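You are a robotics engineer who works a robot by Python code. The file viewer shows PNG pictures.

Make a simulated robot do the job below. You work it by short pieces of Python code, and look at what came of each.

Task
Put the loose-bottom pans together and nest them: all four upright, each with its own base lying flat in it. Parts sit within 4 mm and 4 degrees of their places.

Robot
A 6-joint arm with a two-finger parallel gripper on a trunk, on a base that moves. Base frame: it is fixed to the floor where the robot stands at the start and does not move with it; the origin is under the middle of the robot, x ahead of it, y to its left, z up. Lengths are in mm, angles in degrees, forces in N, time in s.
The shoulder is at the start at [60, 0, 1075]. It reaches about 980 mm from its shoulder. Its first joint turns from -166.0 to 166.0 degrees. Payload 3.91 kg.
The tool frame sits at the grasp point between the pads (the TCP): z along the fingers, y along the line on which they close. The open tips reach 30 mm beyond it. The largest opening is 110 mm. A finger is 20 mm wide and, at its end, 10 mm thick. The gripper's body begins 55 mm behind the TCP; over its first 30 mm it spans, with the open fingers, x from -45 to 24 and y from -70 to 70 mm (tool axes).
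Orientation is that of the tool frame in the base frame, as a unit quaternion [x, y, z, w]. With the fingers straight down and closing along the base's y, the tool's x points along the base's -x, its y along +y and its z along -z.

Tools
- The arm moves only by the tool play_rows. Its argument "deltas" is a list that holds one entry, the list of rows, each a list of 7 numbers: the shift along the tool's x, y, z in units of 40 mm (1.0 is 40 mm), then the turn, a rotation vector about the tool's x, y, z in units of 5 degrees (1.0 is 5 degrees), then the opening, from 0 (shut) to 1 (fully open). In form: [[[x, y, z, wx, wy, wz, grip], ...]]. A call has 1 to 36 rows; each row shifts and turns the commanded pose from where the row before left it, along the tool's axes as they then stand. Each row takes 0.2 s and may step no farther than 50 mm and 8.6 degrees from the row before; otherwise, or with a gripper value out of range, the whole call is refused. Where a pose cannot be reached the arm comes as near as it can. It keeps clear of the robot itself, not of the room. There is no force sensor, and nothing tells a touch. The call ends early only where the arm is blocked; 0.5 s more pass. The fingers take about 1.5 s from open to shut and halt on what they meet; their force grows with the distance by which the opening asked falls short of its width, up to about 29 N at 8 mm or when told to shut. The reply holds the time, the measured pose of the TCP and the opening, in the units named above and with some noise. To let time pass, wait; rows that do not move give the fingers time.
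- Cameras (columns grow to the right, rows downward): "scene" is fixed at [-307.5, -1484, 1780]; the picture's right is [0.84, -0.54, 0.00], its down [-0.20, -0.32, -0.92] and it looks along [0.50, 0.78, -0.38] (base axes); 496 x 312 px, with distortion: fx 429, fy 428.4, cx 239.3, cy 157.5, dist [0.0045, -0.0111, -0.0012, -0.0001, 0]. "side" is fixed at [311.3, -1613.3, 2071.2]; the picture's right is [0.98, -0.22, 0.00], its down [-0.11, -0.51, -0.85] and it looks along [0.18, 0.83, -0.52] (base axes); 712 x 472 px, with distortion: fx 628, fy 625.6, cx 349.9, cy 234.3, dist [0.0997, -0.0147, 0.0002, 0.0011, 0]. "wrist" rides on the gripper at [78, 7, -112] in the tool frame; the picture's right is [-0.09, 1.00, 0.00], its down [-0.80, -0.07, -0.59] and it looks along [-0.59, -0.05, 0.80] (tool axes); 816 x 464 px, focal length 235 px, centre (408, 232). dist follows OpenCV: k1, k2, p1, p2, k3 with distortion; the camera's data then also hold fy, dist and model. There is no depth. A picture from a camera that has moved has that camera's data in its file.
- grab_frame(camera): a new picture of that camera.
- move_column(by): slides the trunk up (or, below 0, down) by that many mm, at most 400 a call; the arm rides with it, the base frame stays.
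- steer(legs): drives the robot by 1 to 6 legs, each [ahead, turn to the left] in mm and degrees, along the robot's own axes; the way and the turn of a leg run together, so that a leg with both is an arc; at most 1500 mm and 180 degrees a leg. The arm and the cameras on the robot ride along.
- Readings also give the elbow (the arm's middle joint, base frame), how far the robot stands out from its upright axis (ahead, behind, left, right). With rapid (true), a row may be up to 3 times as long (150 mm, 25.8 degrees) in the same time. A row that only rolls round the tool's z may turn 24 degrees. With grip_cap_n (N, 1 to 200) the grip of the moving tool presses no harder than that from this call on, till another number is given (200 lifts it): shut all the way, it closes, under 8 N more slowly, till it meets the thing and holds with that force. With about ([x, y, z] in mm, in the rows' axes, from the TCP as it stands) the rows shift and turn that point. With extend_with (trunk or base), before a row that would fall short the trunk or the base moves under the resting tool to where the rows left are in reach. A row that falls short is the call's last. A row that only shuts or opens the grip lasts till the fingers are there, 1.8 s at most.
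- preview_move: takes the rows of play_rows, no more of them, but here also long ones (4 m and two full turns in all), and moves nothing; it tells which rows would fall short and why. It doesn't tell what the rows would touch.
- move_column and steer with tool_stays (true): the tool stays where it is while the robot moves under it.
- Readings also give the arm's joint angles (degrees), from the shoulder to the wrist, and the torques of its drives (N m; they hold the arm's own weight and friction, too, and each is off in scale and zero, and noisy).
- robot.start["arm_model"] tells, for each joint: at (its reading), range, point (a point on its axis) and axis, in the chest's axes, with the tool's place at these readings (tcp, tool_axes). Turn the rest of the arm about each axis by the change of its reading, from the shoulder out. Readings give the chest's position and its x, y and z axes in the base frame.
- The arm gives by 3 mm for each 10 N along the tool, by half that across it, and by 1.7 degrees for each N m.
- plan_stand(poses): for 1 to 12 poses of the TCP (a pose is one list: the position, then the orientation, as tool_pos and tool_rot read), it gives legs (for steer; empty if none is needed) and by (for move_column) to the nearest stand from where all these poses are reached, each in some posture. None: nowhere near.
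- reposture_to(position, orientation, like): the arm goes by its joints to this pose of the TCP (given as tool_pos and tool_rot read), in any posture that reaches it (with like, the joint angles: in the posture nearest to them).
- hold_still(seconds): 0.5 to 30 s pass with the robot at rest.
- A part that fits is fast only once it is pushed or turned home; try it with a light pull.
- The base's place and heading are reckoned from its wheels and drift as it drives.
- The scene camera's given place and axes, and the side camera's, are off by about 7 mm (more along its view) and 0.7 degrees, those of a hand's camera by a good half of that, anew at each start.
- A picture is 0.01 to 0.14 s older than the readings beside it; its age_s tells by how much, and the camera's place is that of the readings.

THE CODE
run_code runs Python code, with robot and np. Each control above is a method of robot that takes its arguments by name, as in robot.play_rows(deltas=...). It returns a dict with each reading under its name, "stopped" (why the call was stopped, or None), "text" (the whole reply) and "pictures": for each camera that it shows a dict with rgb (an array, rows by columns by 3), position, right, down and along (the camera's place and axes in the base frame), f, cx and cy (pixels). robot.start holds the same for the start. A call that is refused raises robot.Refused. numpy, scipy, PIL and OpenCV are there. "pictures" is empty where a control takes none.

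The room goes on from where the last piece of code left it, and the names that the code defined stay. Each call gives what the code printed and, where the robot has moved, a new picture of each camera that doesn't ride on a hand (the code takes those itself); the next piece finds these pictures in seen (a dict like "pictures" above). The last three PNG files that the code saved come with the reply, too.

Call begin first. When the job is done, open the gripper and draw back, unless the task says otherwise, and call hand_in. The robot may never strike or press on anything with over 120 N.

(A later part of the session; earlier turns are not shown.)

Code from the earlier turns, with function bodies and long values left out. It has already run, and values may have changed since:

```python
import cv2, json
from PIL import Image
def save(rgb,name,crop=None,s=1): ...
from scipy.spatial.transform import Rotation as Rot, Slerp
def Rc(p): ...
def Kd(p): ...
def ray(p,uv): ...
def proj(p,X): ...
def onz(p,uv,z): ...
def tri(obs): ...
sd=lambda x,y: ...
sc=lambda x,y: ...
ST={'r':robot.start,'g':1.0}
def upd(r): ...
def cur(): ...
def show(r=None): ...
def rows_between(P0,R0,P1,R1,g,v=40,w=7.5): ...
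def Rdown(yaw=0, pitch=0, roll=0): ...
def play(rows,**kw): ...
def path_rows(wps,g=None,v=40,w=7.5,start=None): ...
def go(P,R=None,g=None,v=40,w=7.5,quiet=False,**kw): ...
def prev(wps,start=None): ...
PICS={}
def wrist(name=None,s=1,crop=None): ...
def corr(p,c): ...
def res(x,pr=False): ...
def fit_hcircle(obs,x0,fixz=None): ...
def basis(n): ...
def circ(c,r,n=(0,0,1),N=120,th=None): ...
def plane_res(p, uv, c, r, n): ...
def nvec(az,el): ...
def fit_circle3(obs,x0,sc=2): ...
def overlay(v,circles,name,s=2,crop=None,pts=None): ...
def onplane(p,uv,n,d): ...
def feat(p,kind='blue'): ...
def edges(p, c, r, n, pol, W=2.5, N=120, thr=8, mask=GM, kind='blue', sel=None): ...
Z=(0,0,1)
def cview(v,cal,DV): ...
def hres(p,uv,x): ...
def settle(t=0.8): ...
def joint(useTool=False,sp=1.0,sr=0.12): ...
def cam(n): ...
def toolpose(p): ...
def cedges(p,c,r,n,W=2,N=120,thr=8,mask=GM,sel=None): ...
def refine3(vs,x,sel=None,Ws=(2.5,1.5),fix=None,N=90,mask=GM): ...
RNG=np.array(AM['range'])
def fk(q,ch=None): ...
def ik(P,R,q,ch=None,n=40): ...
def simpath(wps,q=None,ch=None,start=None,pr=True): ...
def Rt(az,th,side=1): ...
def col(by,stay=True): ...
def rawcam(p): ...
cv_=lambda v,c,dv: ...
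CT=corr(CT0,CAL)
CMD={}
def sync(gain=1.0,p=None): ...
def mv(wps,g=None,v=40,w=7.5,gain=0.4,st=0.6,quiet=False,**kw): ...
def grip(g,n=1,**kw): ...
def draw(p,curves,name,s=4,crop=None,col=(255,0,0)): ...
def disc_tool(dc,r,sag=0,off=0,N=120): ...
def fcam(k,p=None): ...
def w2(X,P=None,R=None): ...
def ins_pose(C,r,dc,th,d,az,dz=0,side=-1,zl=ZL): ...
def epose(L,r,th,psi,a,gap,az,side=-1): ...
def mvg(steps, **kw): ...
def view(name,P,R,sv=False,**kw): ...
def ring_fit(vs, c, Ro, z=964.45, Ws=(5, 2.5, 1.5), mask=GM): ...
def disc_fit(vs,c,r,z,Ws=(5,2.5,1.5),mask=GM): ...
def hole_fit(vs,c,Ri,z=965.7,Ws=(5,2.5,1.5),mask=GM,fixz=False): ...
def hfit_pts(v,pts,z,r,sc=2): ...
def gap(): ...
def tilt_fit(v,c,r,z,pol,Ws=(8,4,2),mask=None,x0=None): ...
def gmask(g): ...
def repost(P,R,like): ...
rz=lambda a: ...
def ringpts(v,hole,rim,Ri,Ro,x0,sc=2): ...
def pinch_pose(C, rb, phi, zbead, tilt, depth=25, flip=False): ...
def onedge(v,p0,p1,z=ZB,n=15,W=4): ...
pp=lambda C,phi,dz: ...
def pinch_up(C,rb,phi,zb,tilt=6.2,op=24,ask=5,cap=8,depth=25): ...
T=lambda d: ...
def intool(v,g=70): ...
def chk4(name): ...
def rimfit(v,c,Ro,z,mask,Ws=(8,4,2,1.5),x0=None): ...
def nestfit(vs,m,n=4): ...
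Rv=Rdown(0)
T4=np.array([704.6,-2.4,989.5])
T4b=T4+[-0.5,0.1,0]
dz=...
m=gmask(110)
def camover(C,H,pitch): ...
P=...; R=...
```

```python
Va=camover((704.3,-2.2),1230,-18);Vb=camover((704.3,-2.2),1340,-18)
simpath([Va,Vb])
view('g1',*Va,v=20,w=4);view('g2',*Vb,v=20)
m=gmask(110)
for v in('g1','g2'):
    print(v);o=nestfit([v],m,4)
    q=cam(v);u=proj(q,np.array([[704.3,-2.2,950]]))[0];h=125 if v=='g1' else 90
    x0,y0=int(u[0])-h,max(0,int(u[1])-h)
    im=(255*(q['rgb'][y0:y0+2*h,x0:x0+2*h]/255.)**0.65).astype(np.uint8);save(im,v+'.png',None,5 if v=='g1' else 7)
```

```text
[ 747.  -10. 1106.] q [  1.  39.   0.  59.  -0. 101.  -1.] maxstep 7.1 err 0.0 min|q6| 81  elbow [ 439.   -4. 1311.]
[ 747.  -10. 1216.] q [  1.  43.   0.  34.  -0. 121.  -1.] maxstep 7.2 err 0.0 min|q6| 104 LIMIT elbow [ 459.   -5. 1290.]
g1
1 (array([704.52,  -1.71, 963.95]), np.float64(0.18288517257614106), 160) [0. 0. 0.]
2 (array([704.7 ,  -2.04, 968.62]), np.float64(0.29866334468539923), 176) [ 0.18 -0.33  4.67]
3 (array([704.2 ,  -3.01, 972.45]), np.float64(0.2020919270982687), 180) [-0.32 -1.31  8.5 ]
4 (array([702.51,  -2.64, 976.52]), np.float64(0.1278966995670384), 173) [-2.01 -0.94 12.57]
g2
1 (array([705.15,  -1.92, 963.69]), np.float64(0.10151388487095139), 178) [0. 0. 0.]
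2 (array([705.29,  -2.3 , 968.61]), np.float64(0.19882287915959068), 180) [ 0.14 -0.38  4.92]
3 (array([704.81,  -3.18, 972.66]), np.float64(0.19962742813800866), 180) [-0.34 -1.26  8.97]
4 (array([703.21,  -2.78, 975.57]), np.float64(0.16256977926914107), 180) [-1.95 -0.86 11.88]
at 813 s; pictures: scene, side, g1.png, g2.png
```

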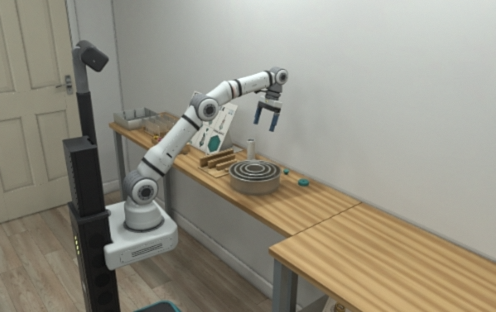

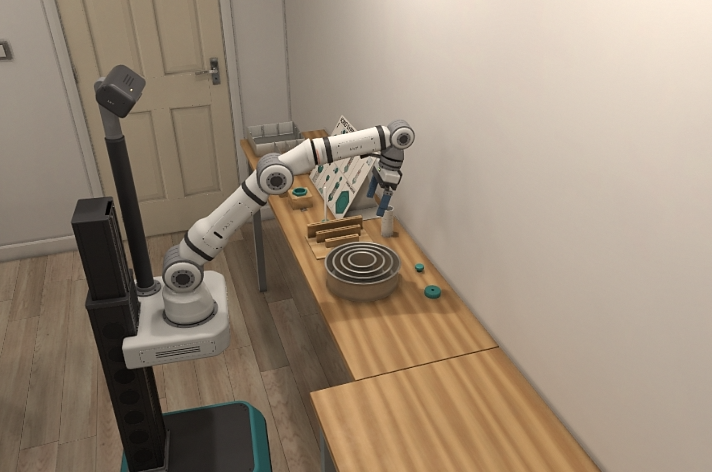

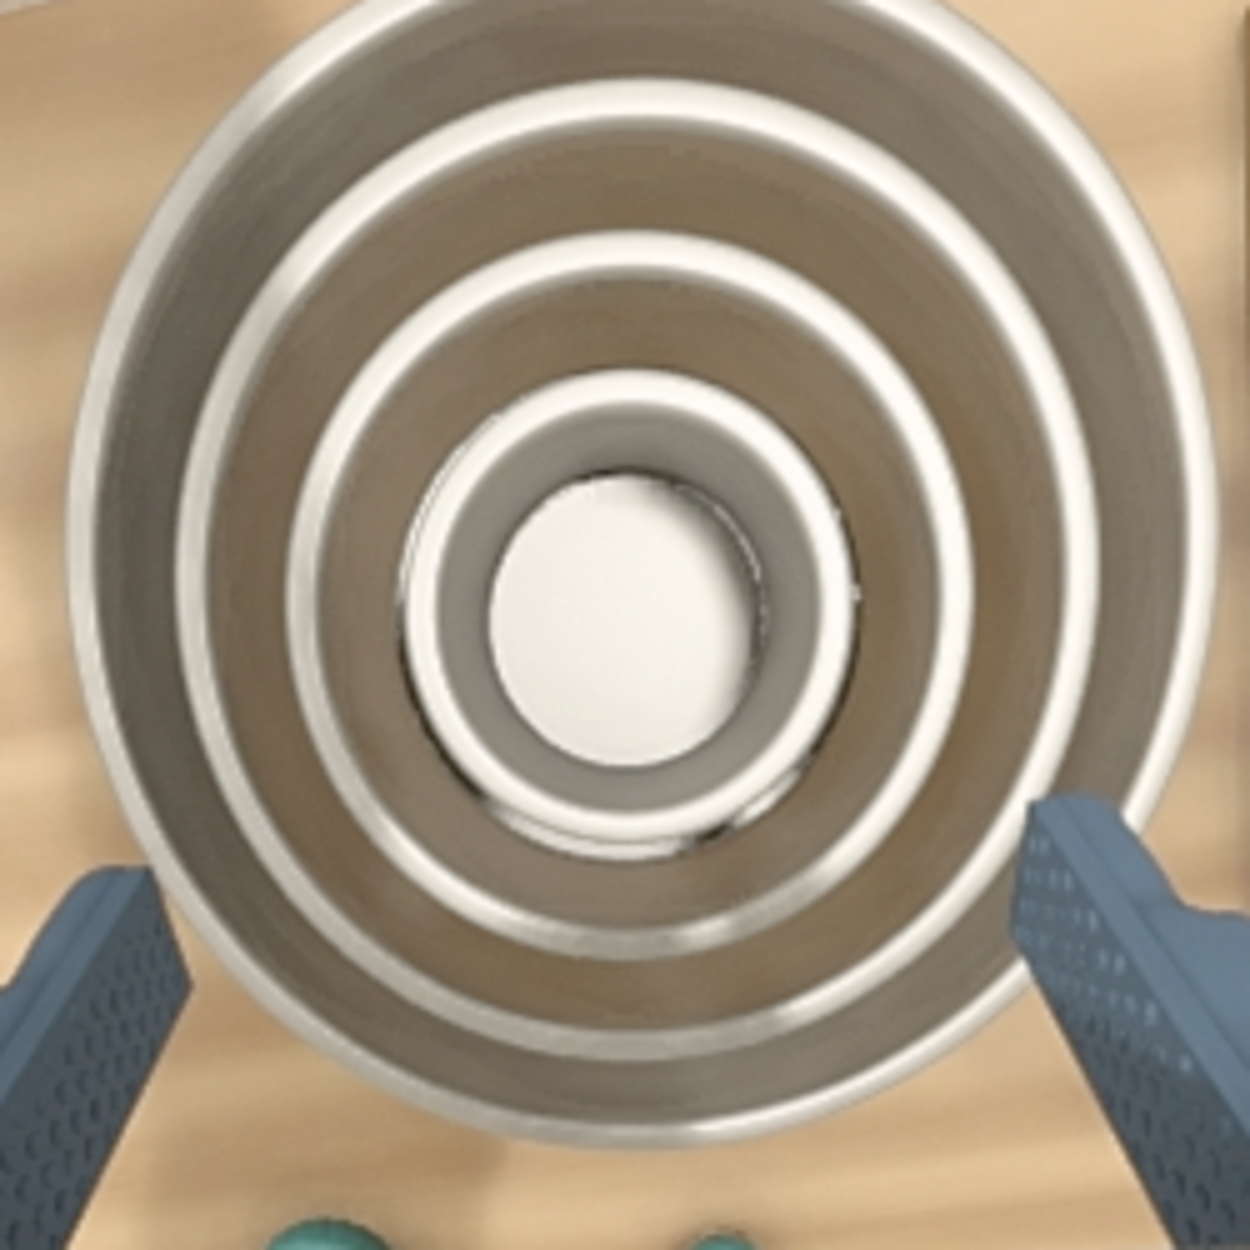

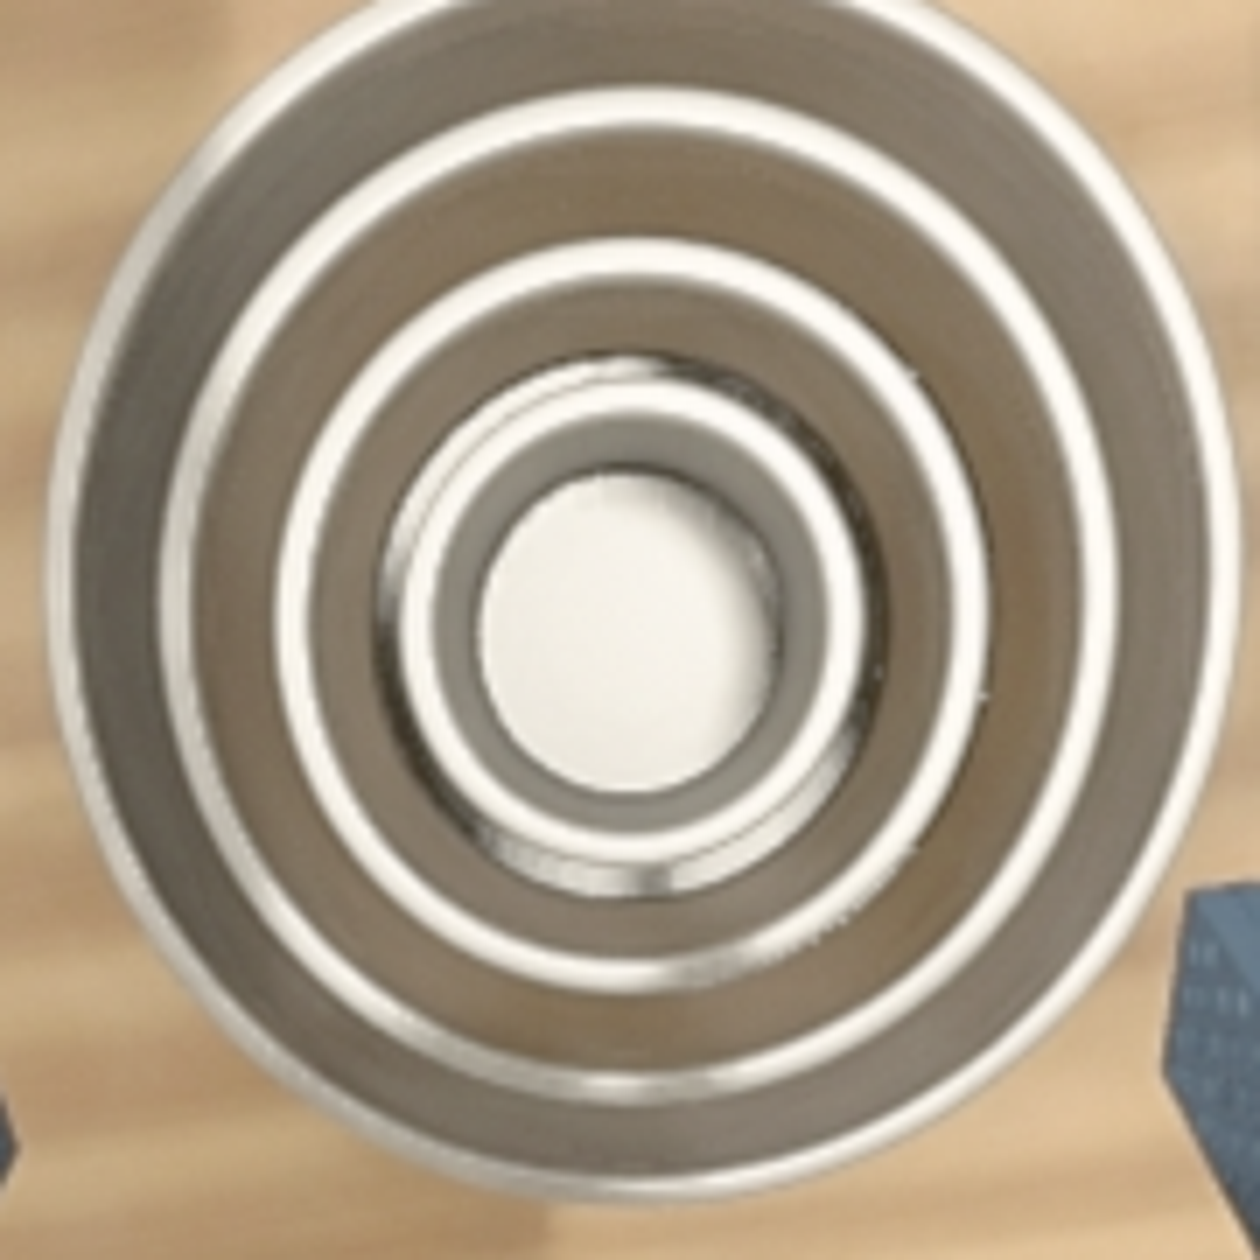

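```python
mv(Va,v=20,quiet=True)
G=np.array([702.6,-2.3,987.6])
mv((G+[0,0,75],Rv),v=20,w=4,g=98/110)
mv((G+[0,0,32],Rv),v=8)
wrist('h1');P,R=toolpose(PICS['h1']);o=nestfit(['h1'],gmask(98),4);print('tool',P,'pan4-tool',o[3]-P)
overlay('h1',[(np.r_[P[:2],976.6],44.8,Z),(np.r_[P[:2],972.6],70.2,Z)],'o.png',4,(260,40,560,300))
```

```text
at [ 701.5   -2.4 1055.3] err [-1.1 -0.1 -7.3] [ 0.   -0.23  0.  ] gap 98.3 q [0.2, 22.4, 0.0, 91.6, 0.0, 65.7, -0.2] tq [0.25, -18.57, 0.09, -8.37, -0.08, 0.0, 0.05]
at [ 701.9   -2.  1014.3] err [-0.7  0.3 -5.3] [ 0.   -0.23  0.  ] gap 98.3 q [0.2, 24.6, 0.0, 94.8, -0.1, 60.4, -0.1] tq [0.16, -19.68, 0.01, -7.89, -0.07, -0.06, 0.05]
1 (array([703.97,  -1.28, 964.14]), np.float64(0.3384120868331866), 64) [0. 0. 0.]
2 (array([703.96,  -1.89, 968.66]), np.float64(0.434884888839726), 112) [-0.02 -0.6   4.52]
3 (array([703.23,  -2.85, 972.81]), np.float64(0.6390173493899355), 125) [-0.75 -1.57  8.67]
4 (array([701.82,  -2.65, 977.31]), np.float64(0.29951413142264804), 116) [-2.15 -1.36 13.17]
tool [ 702.31   -2.09 1014.55] pan4-tool [ -0.48  -0.56 -37.24]
at 819 s; pictures: scene, side, h1.png, o.png
```

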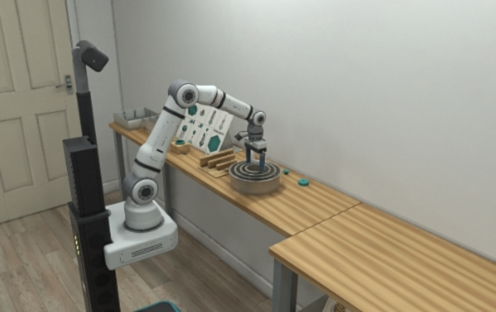

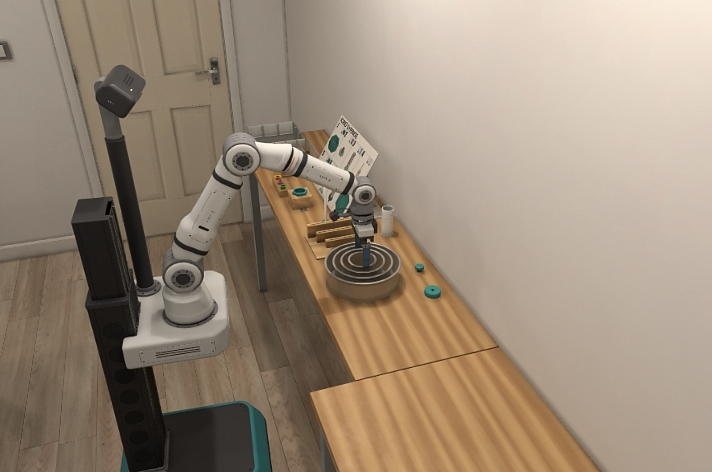

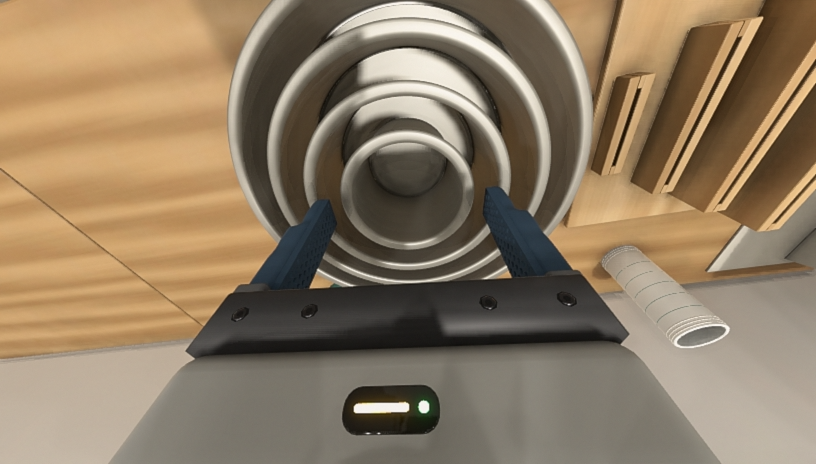

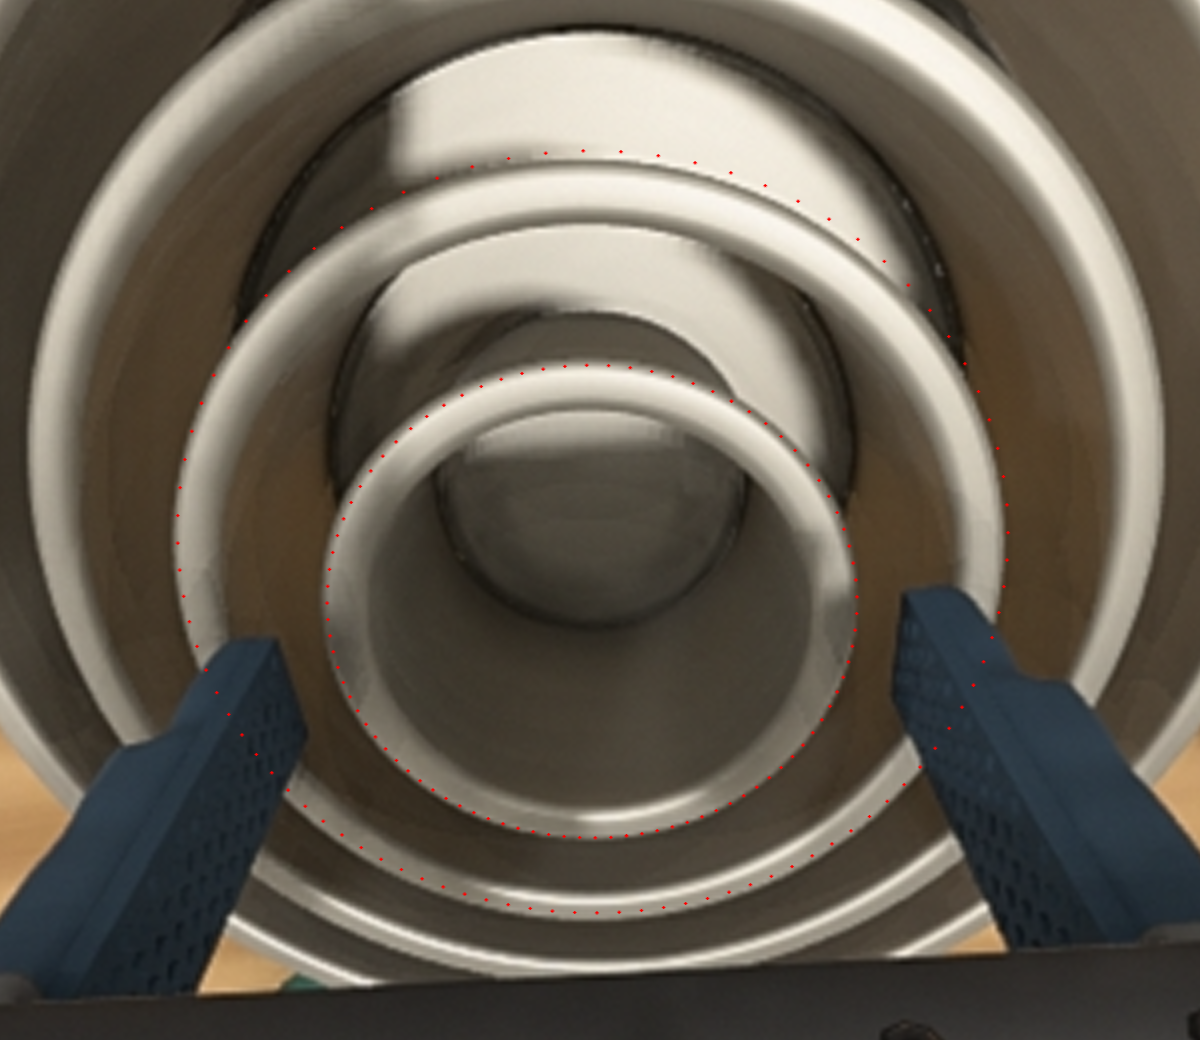

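```python
settle(0.5);sync(1.0)
mv((G+[0,0,12],Rv),v=5)
mv((G+[0,0,0.5],Rv),v=3)
grip(86/110,n=8,grip_cap_n=7)
assert 88<gap()<93
P0=CMD['P'].copy();tqa=ST['r']['joint torques']
mv((P0+[0,0,3],Rv),v=1.5,gain=0)
mv((P0+[1.8,0.5,3],Rv),v=1.0,gain=0)
mv((P0+[1.8,0.5,0.8],Rv),v=1.0,gain=0)
for dz in (0,-0.8,-1.6):
    mv((P0+[1.8,0.5,dz],Rv),v=1.0,gain=0)
    if ST['r']['joint torques'][1]>-19.9: break
print(dz)
```

```text
at [ 703.1   -2.7 1000.9] err [ 0.5 -0.4  1.3] [0.23 0.34 0.  ] gap 98.3 q [0.3, 25.8, 0.0, 95.3, 0.3, 59.1, -0.4] tq [0.2, -19.77, 0.04, -7.75, -0.05, -0.06, 0.04]
at [704.2  -3.2 988. ] err [ 1.6 -0.9 -0.1] [-0.11 -0.11  0.  ] gap 98.3 q [0.2, 26.4, 0.0, 96.4, -0.1, 57.1, -0.2] tq [0.09, -20.05, -0.01, -7.6, -0.03, -0.05, 0.06]
gap 91.3 pos [704.2  -1.3 988.3] None
at [703.8  -2.  989.4] err [ 0.56  0.66 -1.66] [-0.11 -0.11  0.  ] gap 91.3 q [0.1, 26.2, 0.0, 96.3, -0.1, 57.4, -0.1] tq [0.07, -20.29, 0.1, -7.84, -0.05, -0.08, 0.05]
at [704.5  -1.2 990.3] err [-0.54  0.96 -0.76] [-0.11 -0.11  0.  ] gap 91.3 q [0.1, 26.5, 0.0, 96.0, -0.1, 57.4, -0.1] tq [0.11, -20.65, 0.04, -7.78, -0.07, -0.06, 0.05]
at [704.9  -1.9 989.2] err [-0.14  0.26  0.34] [-0.11 -0.11  0.  ] gap 91.3 q [0.2, 26.6, 0.0, 96.1, -0.1, 57.3, -0.2] tq [0.24, -20.47, 0.1, -8.09, -0.06, -0.07, 0.05]
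at [705.2  -2.3 987.7] err [ 0.16 -0.14 -0.36] [-0.11 -0.11  0.  ] gap 91.3 q [0.1, 26.6, 0.0, 96.2, -0.1, 57.1, -0.1] tq [0.1, -20.18, -0.03, -7.89, 0.0, -0.05, 0.05]
at [705.2  -2.3 987.7] err [ 0.16 -0.14  0.44] [-0.11 -0.11  0.  ] gap 91.3 q [0.1, 26.6, 0.0, 96.2, -0.1, 57.1, -0.1] tq [-0.01, -19.62, 0.12, -7.57, -0.07, -0.14, 0.06]
-0.8
at 832 s; pictures: scene, side
```

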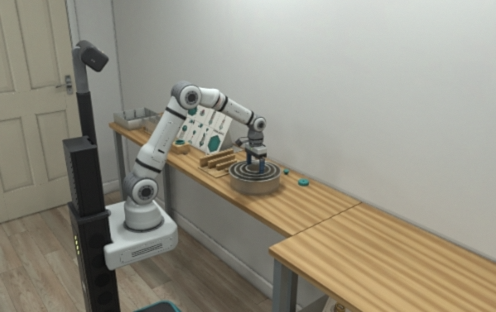

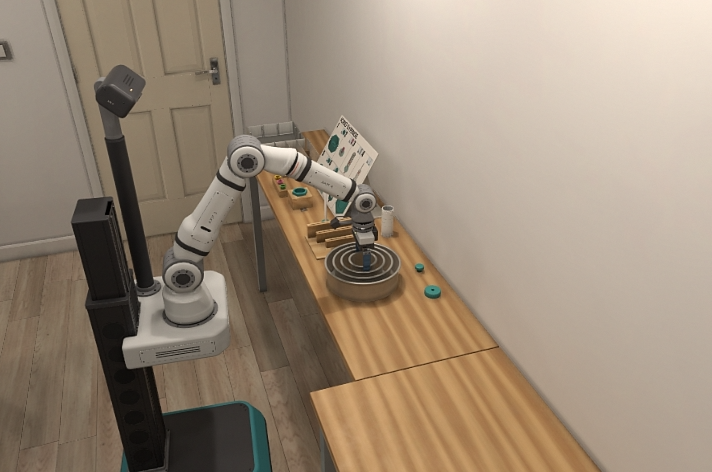

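```python
grip(98/110,n=3)
P1=CMD['P'].copy()
mv((P1+[0,0,28],Rv),v=4,gain=0)
mv((P1+[0,0,65],Rv),v=10,g=1.0)
view('k1',np.array([705.,-2,1085]),Rdown(0),v=20)
view('k2',*Va,v=20,w=4)
m=gmask(110)
for v in('k1','k2'):
    print(v);o=nestfit([v],m,4)
for k,Ro in enumerate((121,95.6,70.2,44.8)):
    print('tilt',k+1,rimfit('k1',o[k][:2],Ro,o[k][2],m,Ws=(2.5,1.5)))
print('disc4',disc_fit(['k2'],o[3][:2],35.3,907,Ws=(2.5,1.5),mask=m))
q=cam('k2');u=proj(q,np.array([[704.3,-2.2,950]]))[0];h=135
x0,y0=int(u[0])-h,max(0,int(u[1])-h)
save((255*(q['rgb'][y0:y0+2*h,x0:x0+2*h]/255.)**0.75).astype(np.uint8),'w.png',None,4)
```

```text
gap 98.1 pos [705.3  -2.3 987.5] None
at [ 705.4   -0.6 1015.6] err [0.36 1.56 0.34] [-0.11 -0.11  0.  ] gap 98.1 q [0.1, 25.0, 0.0, 94.1, -0.1, 60.8, -0.1] tq [0.2, -19.38, 0.03, -7.77, -0.09, -0.05, 0.07]
at [ 705.4   -1.4 1052.3] err [0.36 0.76 0.04] [-0.11 -0.11  0.  ] gap 110.0 q [0.1, 23.1, 0.0, 91.0, -0.1, 65.8, -0.1] tq [0.24, -18.74, -0.12, -8.09, -0.07, -0.1, 0.06]
k1
1 (array([703.9 ,  -1.05, 964.7 ]), np.float64(0.31352160861690015), 129) [0. 0. 0.]
2 (array([704.1 ,  -1.57, 969.65]), np.float64(0.5154865747954342), 159) [ 0.2  -0.52  4.95]
3 (array([703.73,  -2.54, 973.54]), np.float64(0.6013584699675258), 178) [-0.17 -1.49  8.84]
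4 (array([703.99,  -1.88, 977.53]), np.float64(0.7113876625510777), 179) [ 0.09 -0.83 12.83]
k2
1 (array([704.78,  -1.58, 964.3 ]), np.float64(0.11267584966310545), 160) [0. 0. 0.]
2 (array([704.98,  -1.91, 969.02]), np.float64(0.25010480154017656), 176) [ 0.2  -0.33  4.72]
3 (array([704.5 ,  -2.9 , 972.89]), np.float64(0.20263135927413206), 180) [-0.28 -1.32  8.59]
4 (array([704.97,  -2.15, 976.68]), np.float64(0.17884634983322678), 175) [ 0.19 -0.57 12.38]
tilt 1 (array([704.4 ,  -1.2 , 964.95,   0.61,  -0.13]), np.float64(0.4033250514196268), 175)
tilt 2 (array([703.97,  -1.47, 969.4 ,  -0.5 ,   0.22]), np.float64(0.5007664408297541), 212)
tilt 3 (array([703.65,  -2.55, 973.35,  -0.44,  -0.08]), np.float64(0.5786488716165261), 235)
tilt 4 (array([704.11,  -1.94, 977.04,  -1.08,  -0.42]), np.float64(0.6295268966548897), 239)
disc4 (array([706.8 ,  -1.95, 914.27,   9.89,   3.95]), np.float64(0.13726771687112024), 81)
at 842 s; pictures: scene, side, w.png
```

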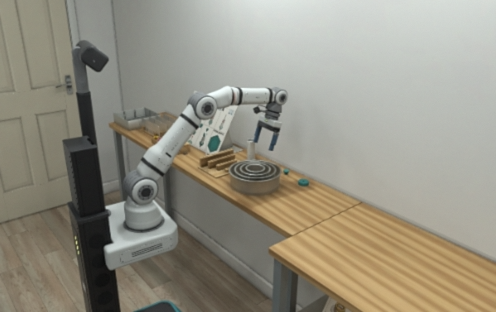

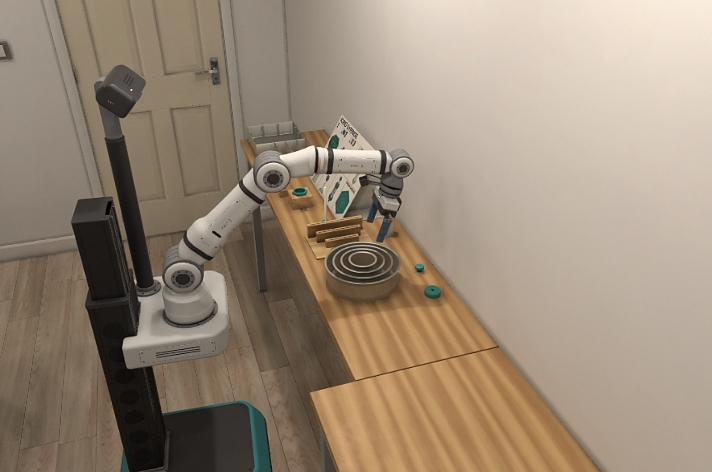

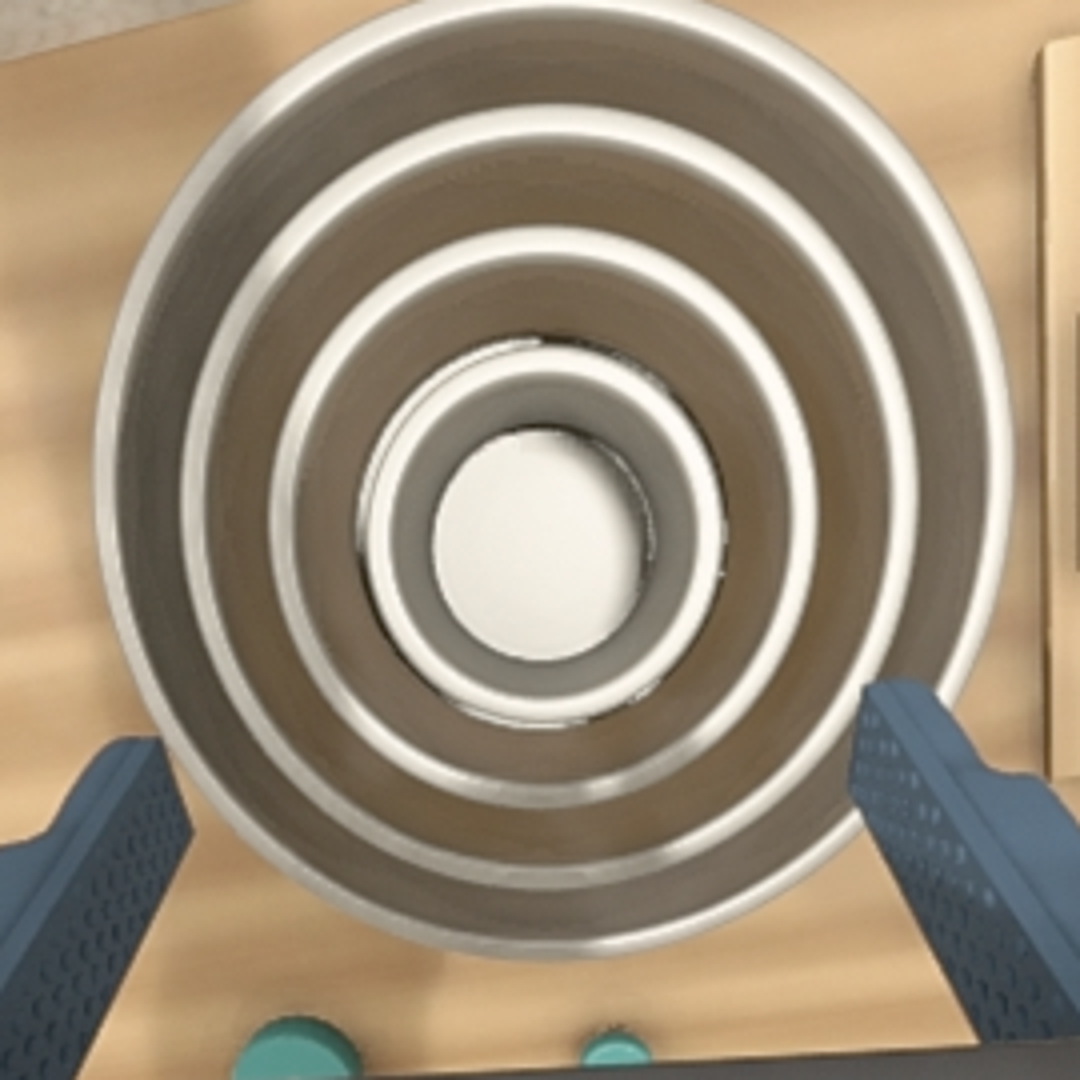

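```python
print(RNG)
C=np.array([704.7,-2.2])
mv((np.r_[C,1060],Rdown(0)),v=20,w=4,quiet=True)
simpath([(np.r_[C,1045],Rdown(80)),(np.r_[C,1045],Rdown(155)),(np.r_[C,1045],Rdown(40)),(np.r_[C,1045],Rdown(-80)),(np.r_[C,1045],Rdown(-155))]);
```

```text
[[-164.  164.]
 [ -84.  118.]
 [   0.    0.]
 [   2.  147.]
 [-164.  164.]
 [-115.  115.]
 [-172.  172.]]
[ 705.   -2. 1045.] q [  0.  24.   0.  92.   0.  65. -80.] maxstep 4.2 err 0.0 min|q6| 65  elbow [ 354.   -1. 1374.]
[ 705.   -2. 1045.] q [   0.   24.    0.   92.    0.   65. -155.] maxstep 4.2 err 0.0 min|q6| 65  elbow [ 354.   -1. 1374.]
[ 705.   -2. 1045.] q [  0.  24.   0.  92.   0.  65. -40.] maxstep 4.1 err 0.0 min|q6| 65  elbow [ 354.   -1. 1374.]
[ 705.   -2. 1045.] q [ 0. 24.  0. 92.  0. 65. 80.] maxstep 4.1 err 0.0 min|q6| 65  elbow [ 354.   -1. 1374.]
[ 705.   -2. 1045.] q [  0.  24.   0.  92.   0.  65. 155.] maxstep 4.2 err 0.0 min|q6| 65  elbow [ 354.   -1. 1374.]
at 844 s; pictures: scene, side
```

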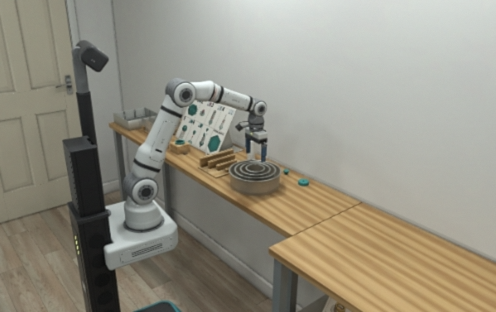

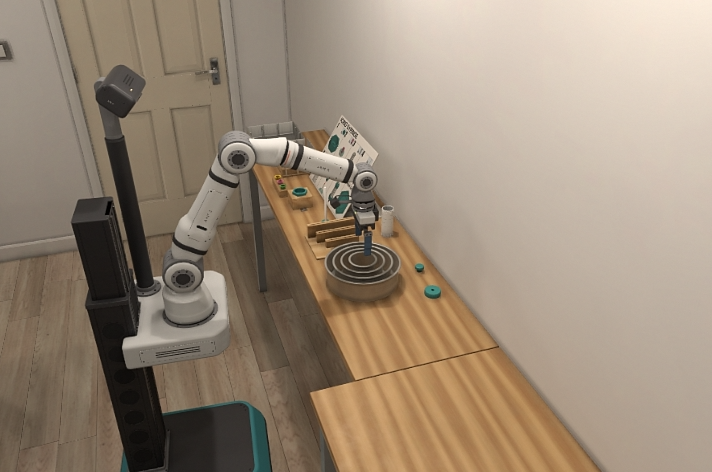

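```python
def orb(y):
    R=Rdown(y);return np.r_[C,1035]+20*R[:,0],R
names=[]
for y in (0,80,155):
    view('o%d'%y,*orb(y),v=20,w=7);names.append('o%d'%y)
mv([(np.r_[C,1040],Rdown(60)),(np.r_[C,1040],Rdown(-30))],quiet=True)
for y in (-80,-155):
    view('o%d'%y,*orb(y),v=20,w=7);names.append('o%d'%y)
tiles=[]
for v in names:
    a=ring_fit([v],C,44.8,z=976.8,mask=m,Ws=(3.5,2.5,1.5))[0];print(v,a)
    q=cam(v);u=proj(q,np.array([[a[0],a[1],935.]]))[0];x0,y0=int(u[0])-45,int(u[1])-45
    im=(255*(q['rgb'][y0:y0+90,x0:x0+90]/255.)**0.6).astype(np.uint8);im=cv2.resize(im,None,fx=6,fy=6,interpolation=cv2.INTER_CUBIC)
    for cz,n,colr in((907.0,Z,(255,0,0)),(913.2,(np.radians(10),0,1),(0,200,255))):
        for w in (proj(q,circ(np.r_[a[:2],cz],35.3,n,36))-[x0,y0])*6-0.5: cv2.circle(im,(int(w[0]*16),int(w[1]*16)),22,colr,-1,cv2.LINE_AA,4)
    tiles.append(im)
tiles.append(tiles[0]*0)
Image.fromarray(np.vstack([np.hstack(tiles[:3]),np.hstack(tiles[3:])])).save('o.png')
print(disc_fit(names,C,35.3,907,Ws=(2.5,1.5),mask=m))
```

```text
o0 [704.56  -3.69 977.27]
o80 [704.99  -3.8  977.9 ]
o155 [706.84  -2.66 978.09]
o-80 [704.19  -1.15 977.04]
o-155 [704.61  -2.   976.65]
(array([705.2 ,  -0.87, 905.64,  -3.11,   6.1 ]), np.float64(0.3426101827666137), 154)
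at 865 s; pictures: scene, side, o.png
```

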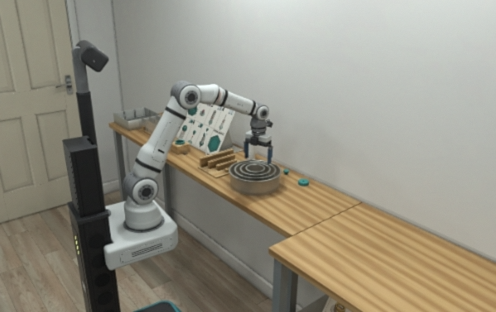

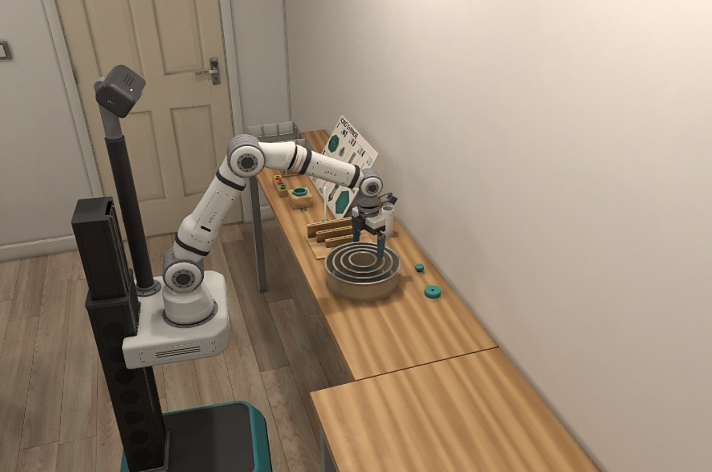

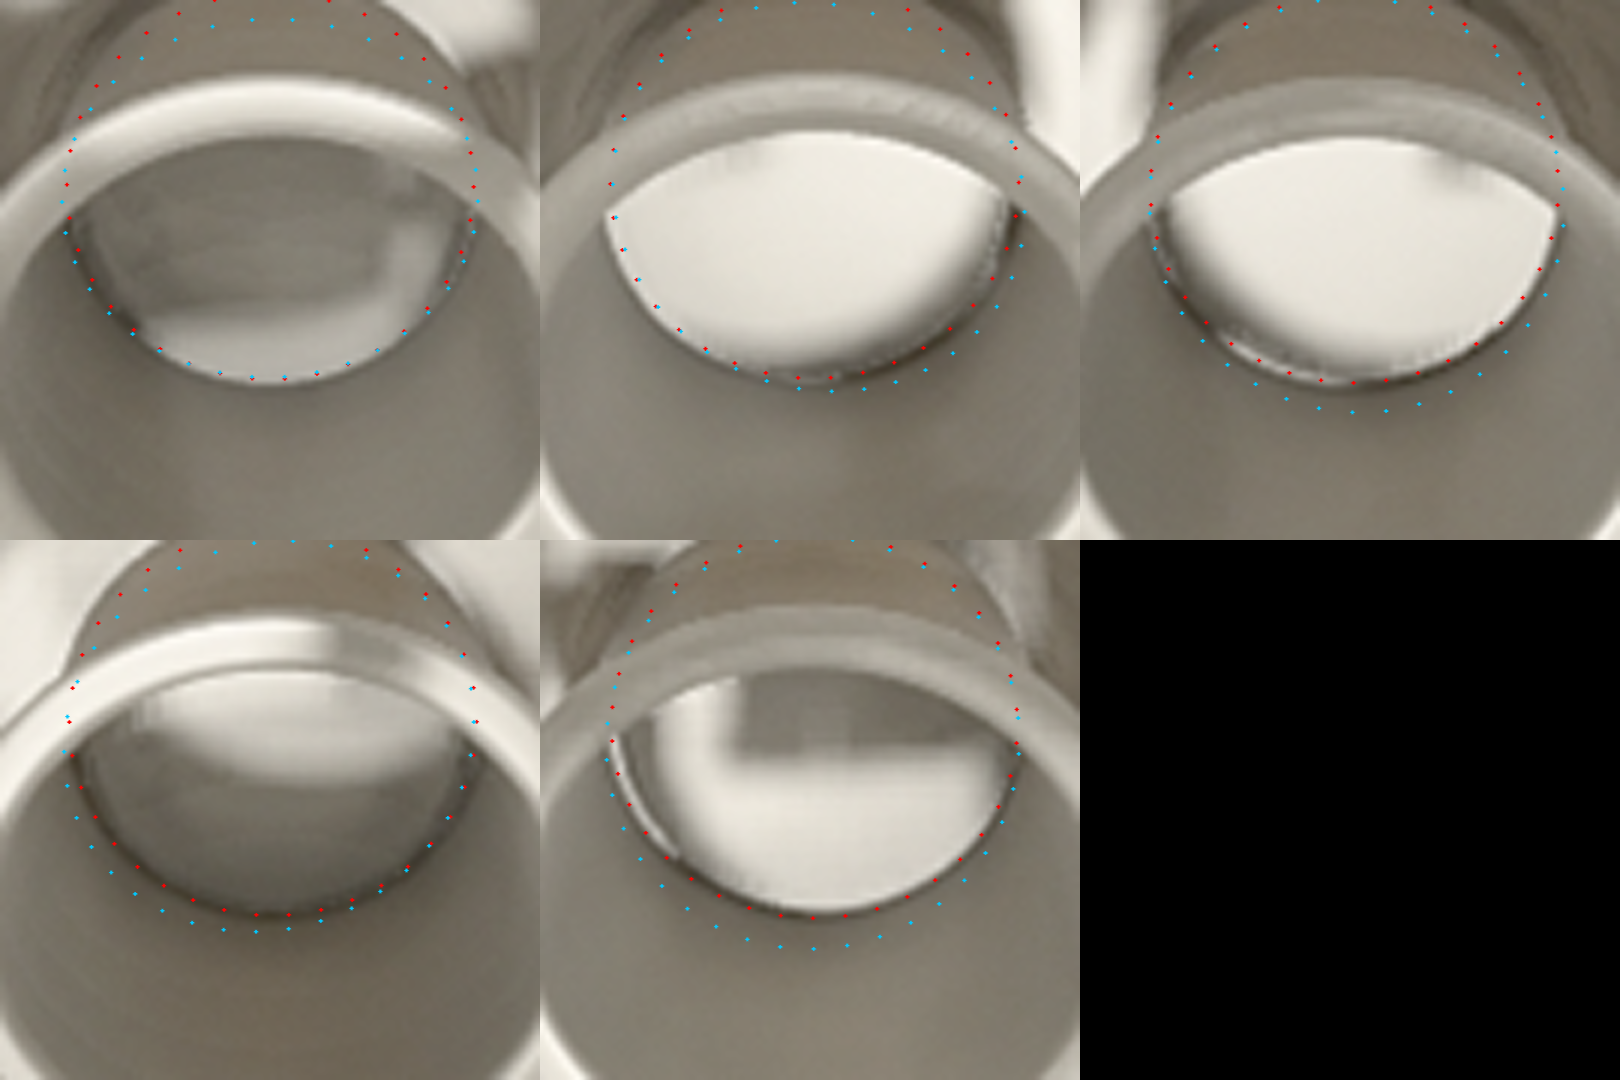

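```python
mv([(np.r_[C,1100],Rdown(-155)),(np.r_[C,1100],Rdown(-75)),(np.r_[C,1100],Rdown(0))],v=20,quiet=True,g=1.0)
view('z1',np.array([600.,60,1180]),Rdown(0),v=25)
o=nestfit(['z1'],m,4)
save(PICS['z1']['rgb'],'w.png',None,2)
mv((np.array([470.,0,1200]),Rdown(0)),v=25,g=1.0)
settle(2.0)
s=robot.grab_frame(camera='side')['pictures']['side']['rgb'];s0=robot.start['pictures']['side']['rgb']
crop=(230,100,520,440)
f=lambda a:cv2.resize(a[crop[1]:crop[3],crop[0]:crop[2]],None,fx=3,fy=3,interpolation=cv2.INTER_CUBIC)
Image.fromarray(np.hstack([f(s0),f(s)])).save('o.png');print(gap())
```

```text
1 (array([705.37,  -1.66, 963.58]), np.float64(0.12200186599307622), 157) [0. 0. 0.]
2 (array([704.95,  -1.77, 968.88]), np.float64(0.4903267940874734), 153) [-0.41 -0.12  5.3 ]
3 (array([704.23,  -2.8 , 973.16]), np.float64(0.49775012816110675), 178) [-1.14 -1.14  9.58]
4 (array([703.34,  -1.71, 978.41]), np.float64(0.4046817946069761), 180) [-2.03 -0.06 14.82]
at [ 470.1   -0.3 1199.4] err [ 0.1 -0.3 -0.6] [ 0.23 -0.11 -0.11] gap 110.0 q [0.1, -14.2, 0.0, 111.9, 0.1, 82.2, 0.0] tq [0.05, -4.75, 0.06, -8.62, -0.08, -0.03, 0.07]
110.0
at 878 s; pictures: scene, side, w.png, o.png
```

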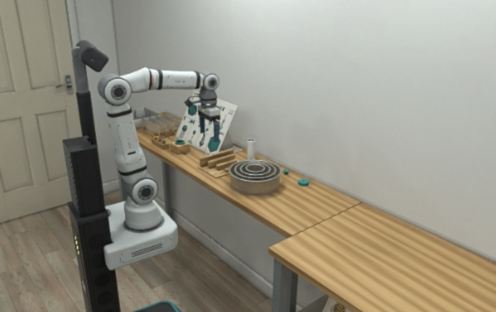

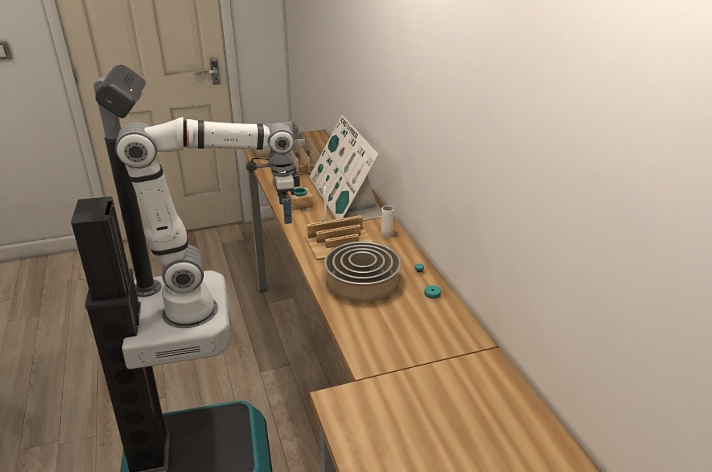

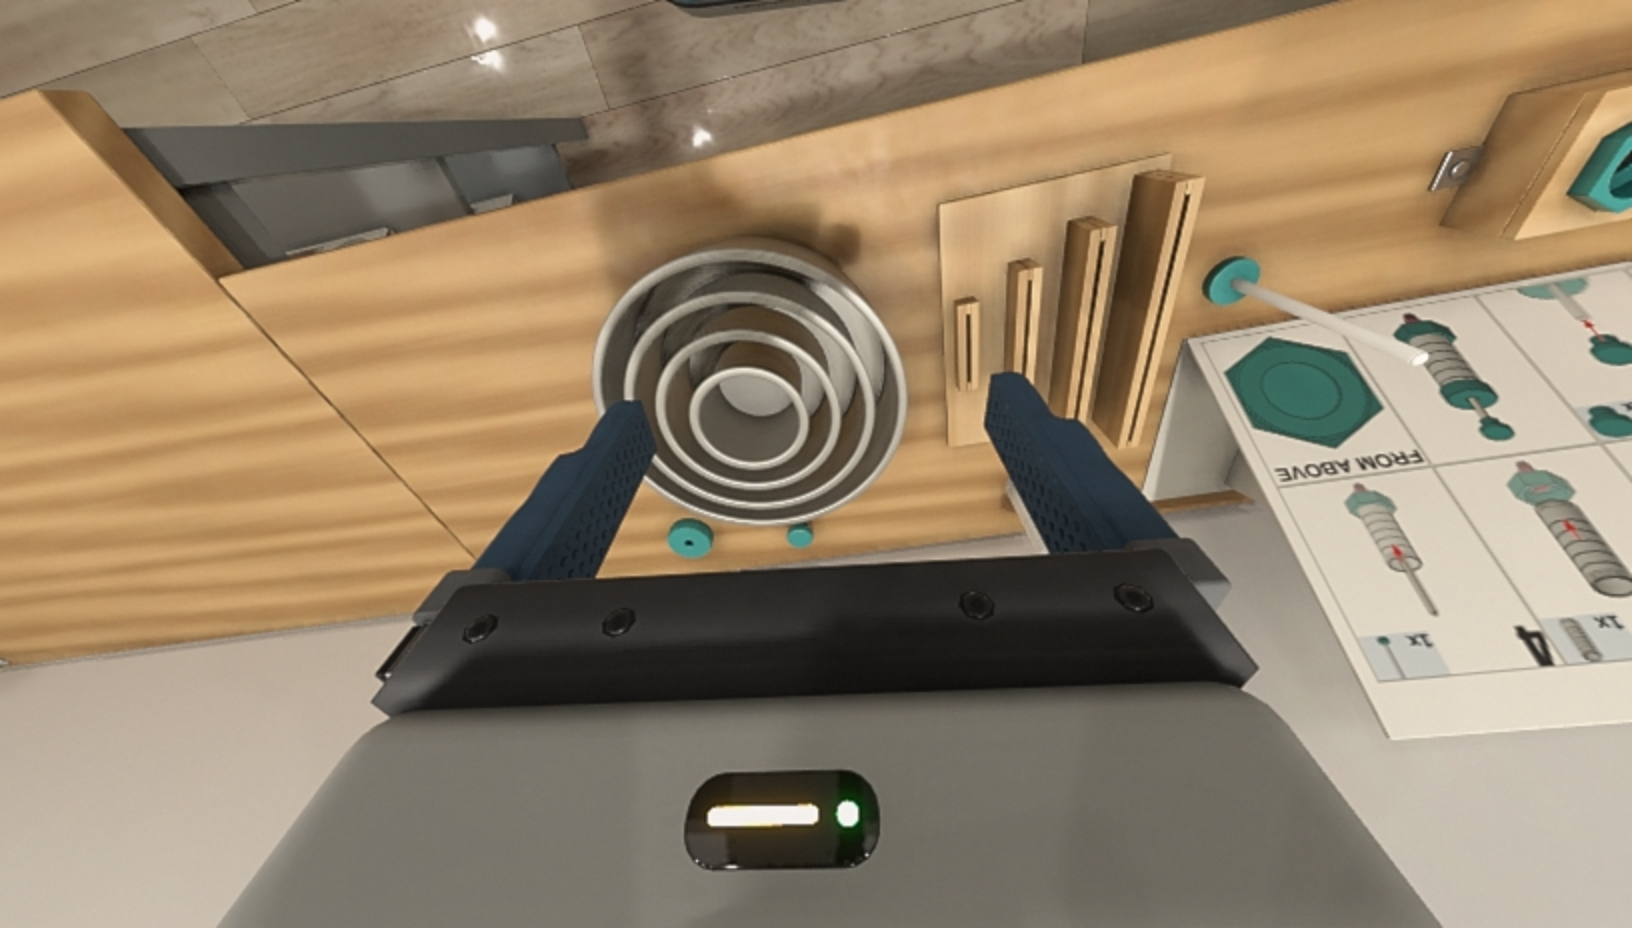

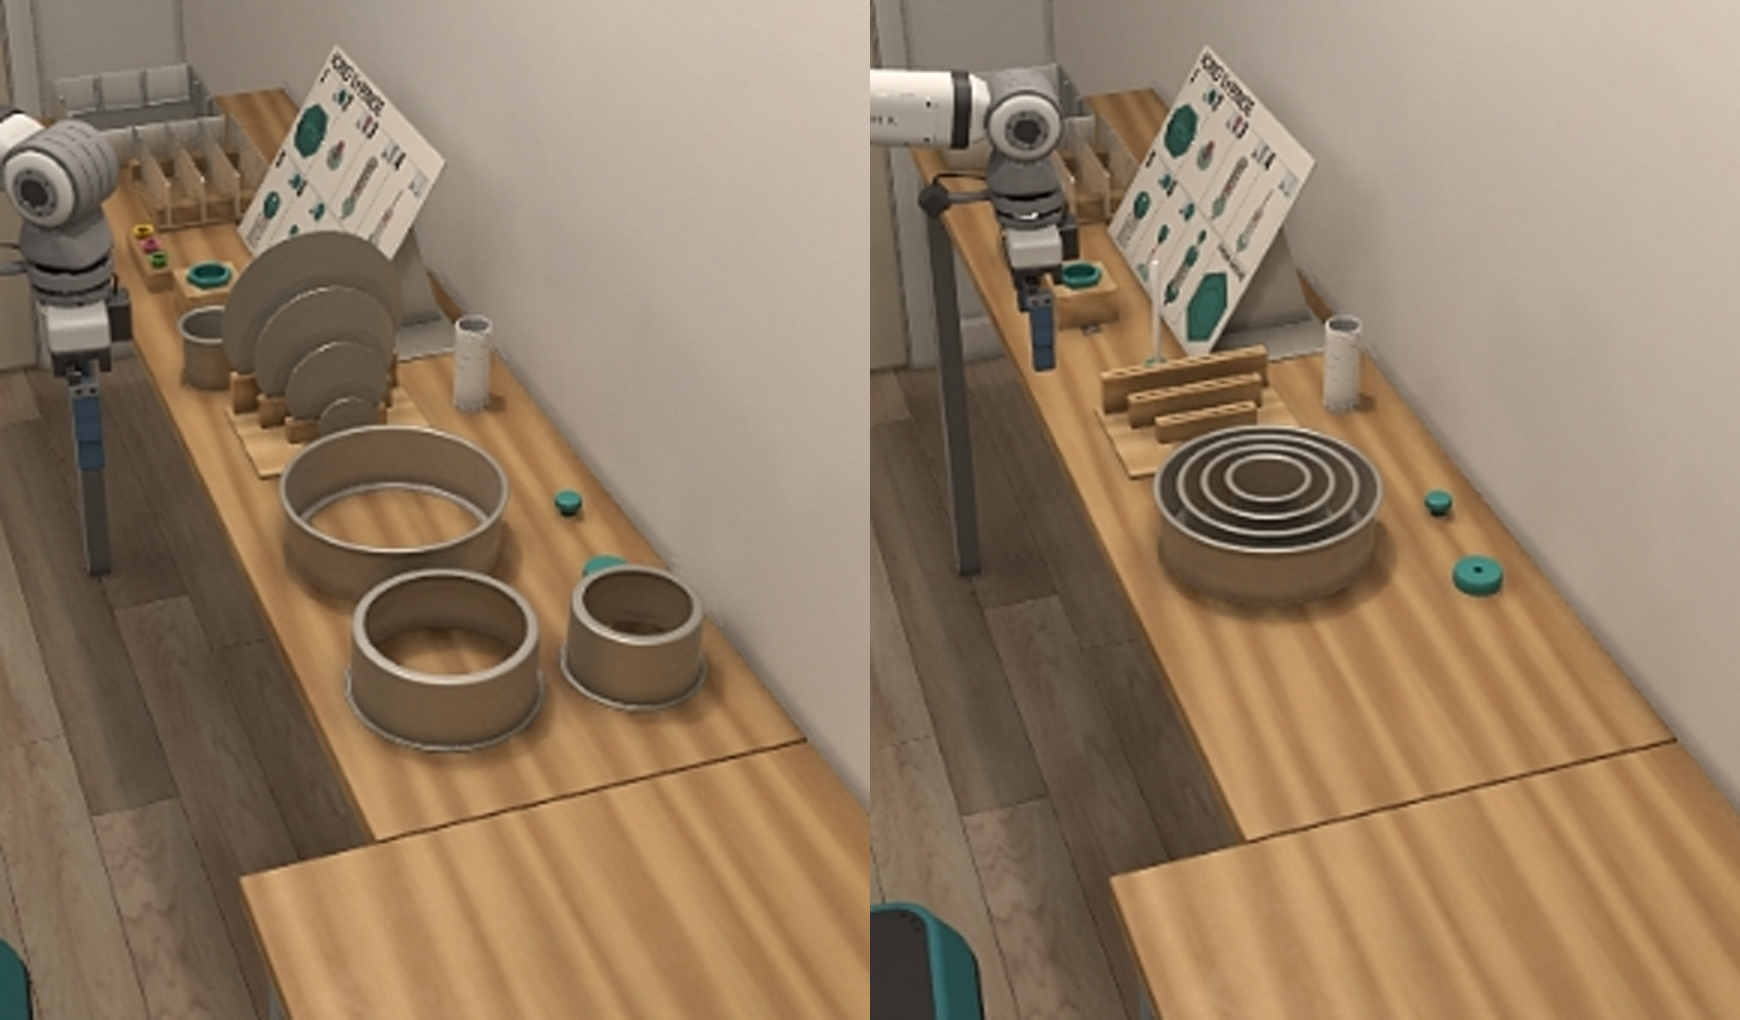

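Request:
hand_in()

```text
Handed in.
```

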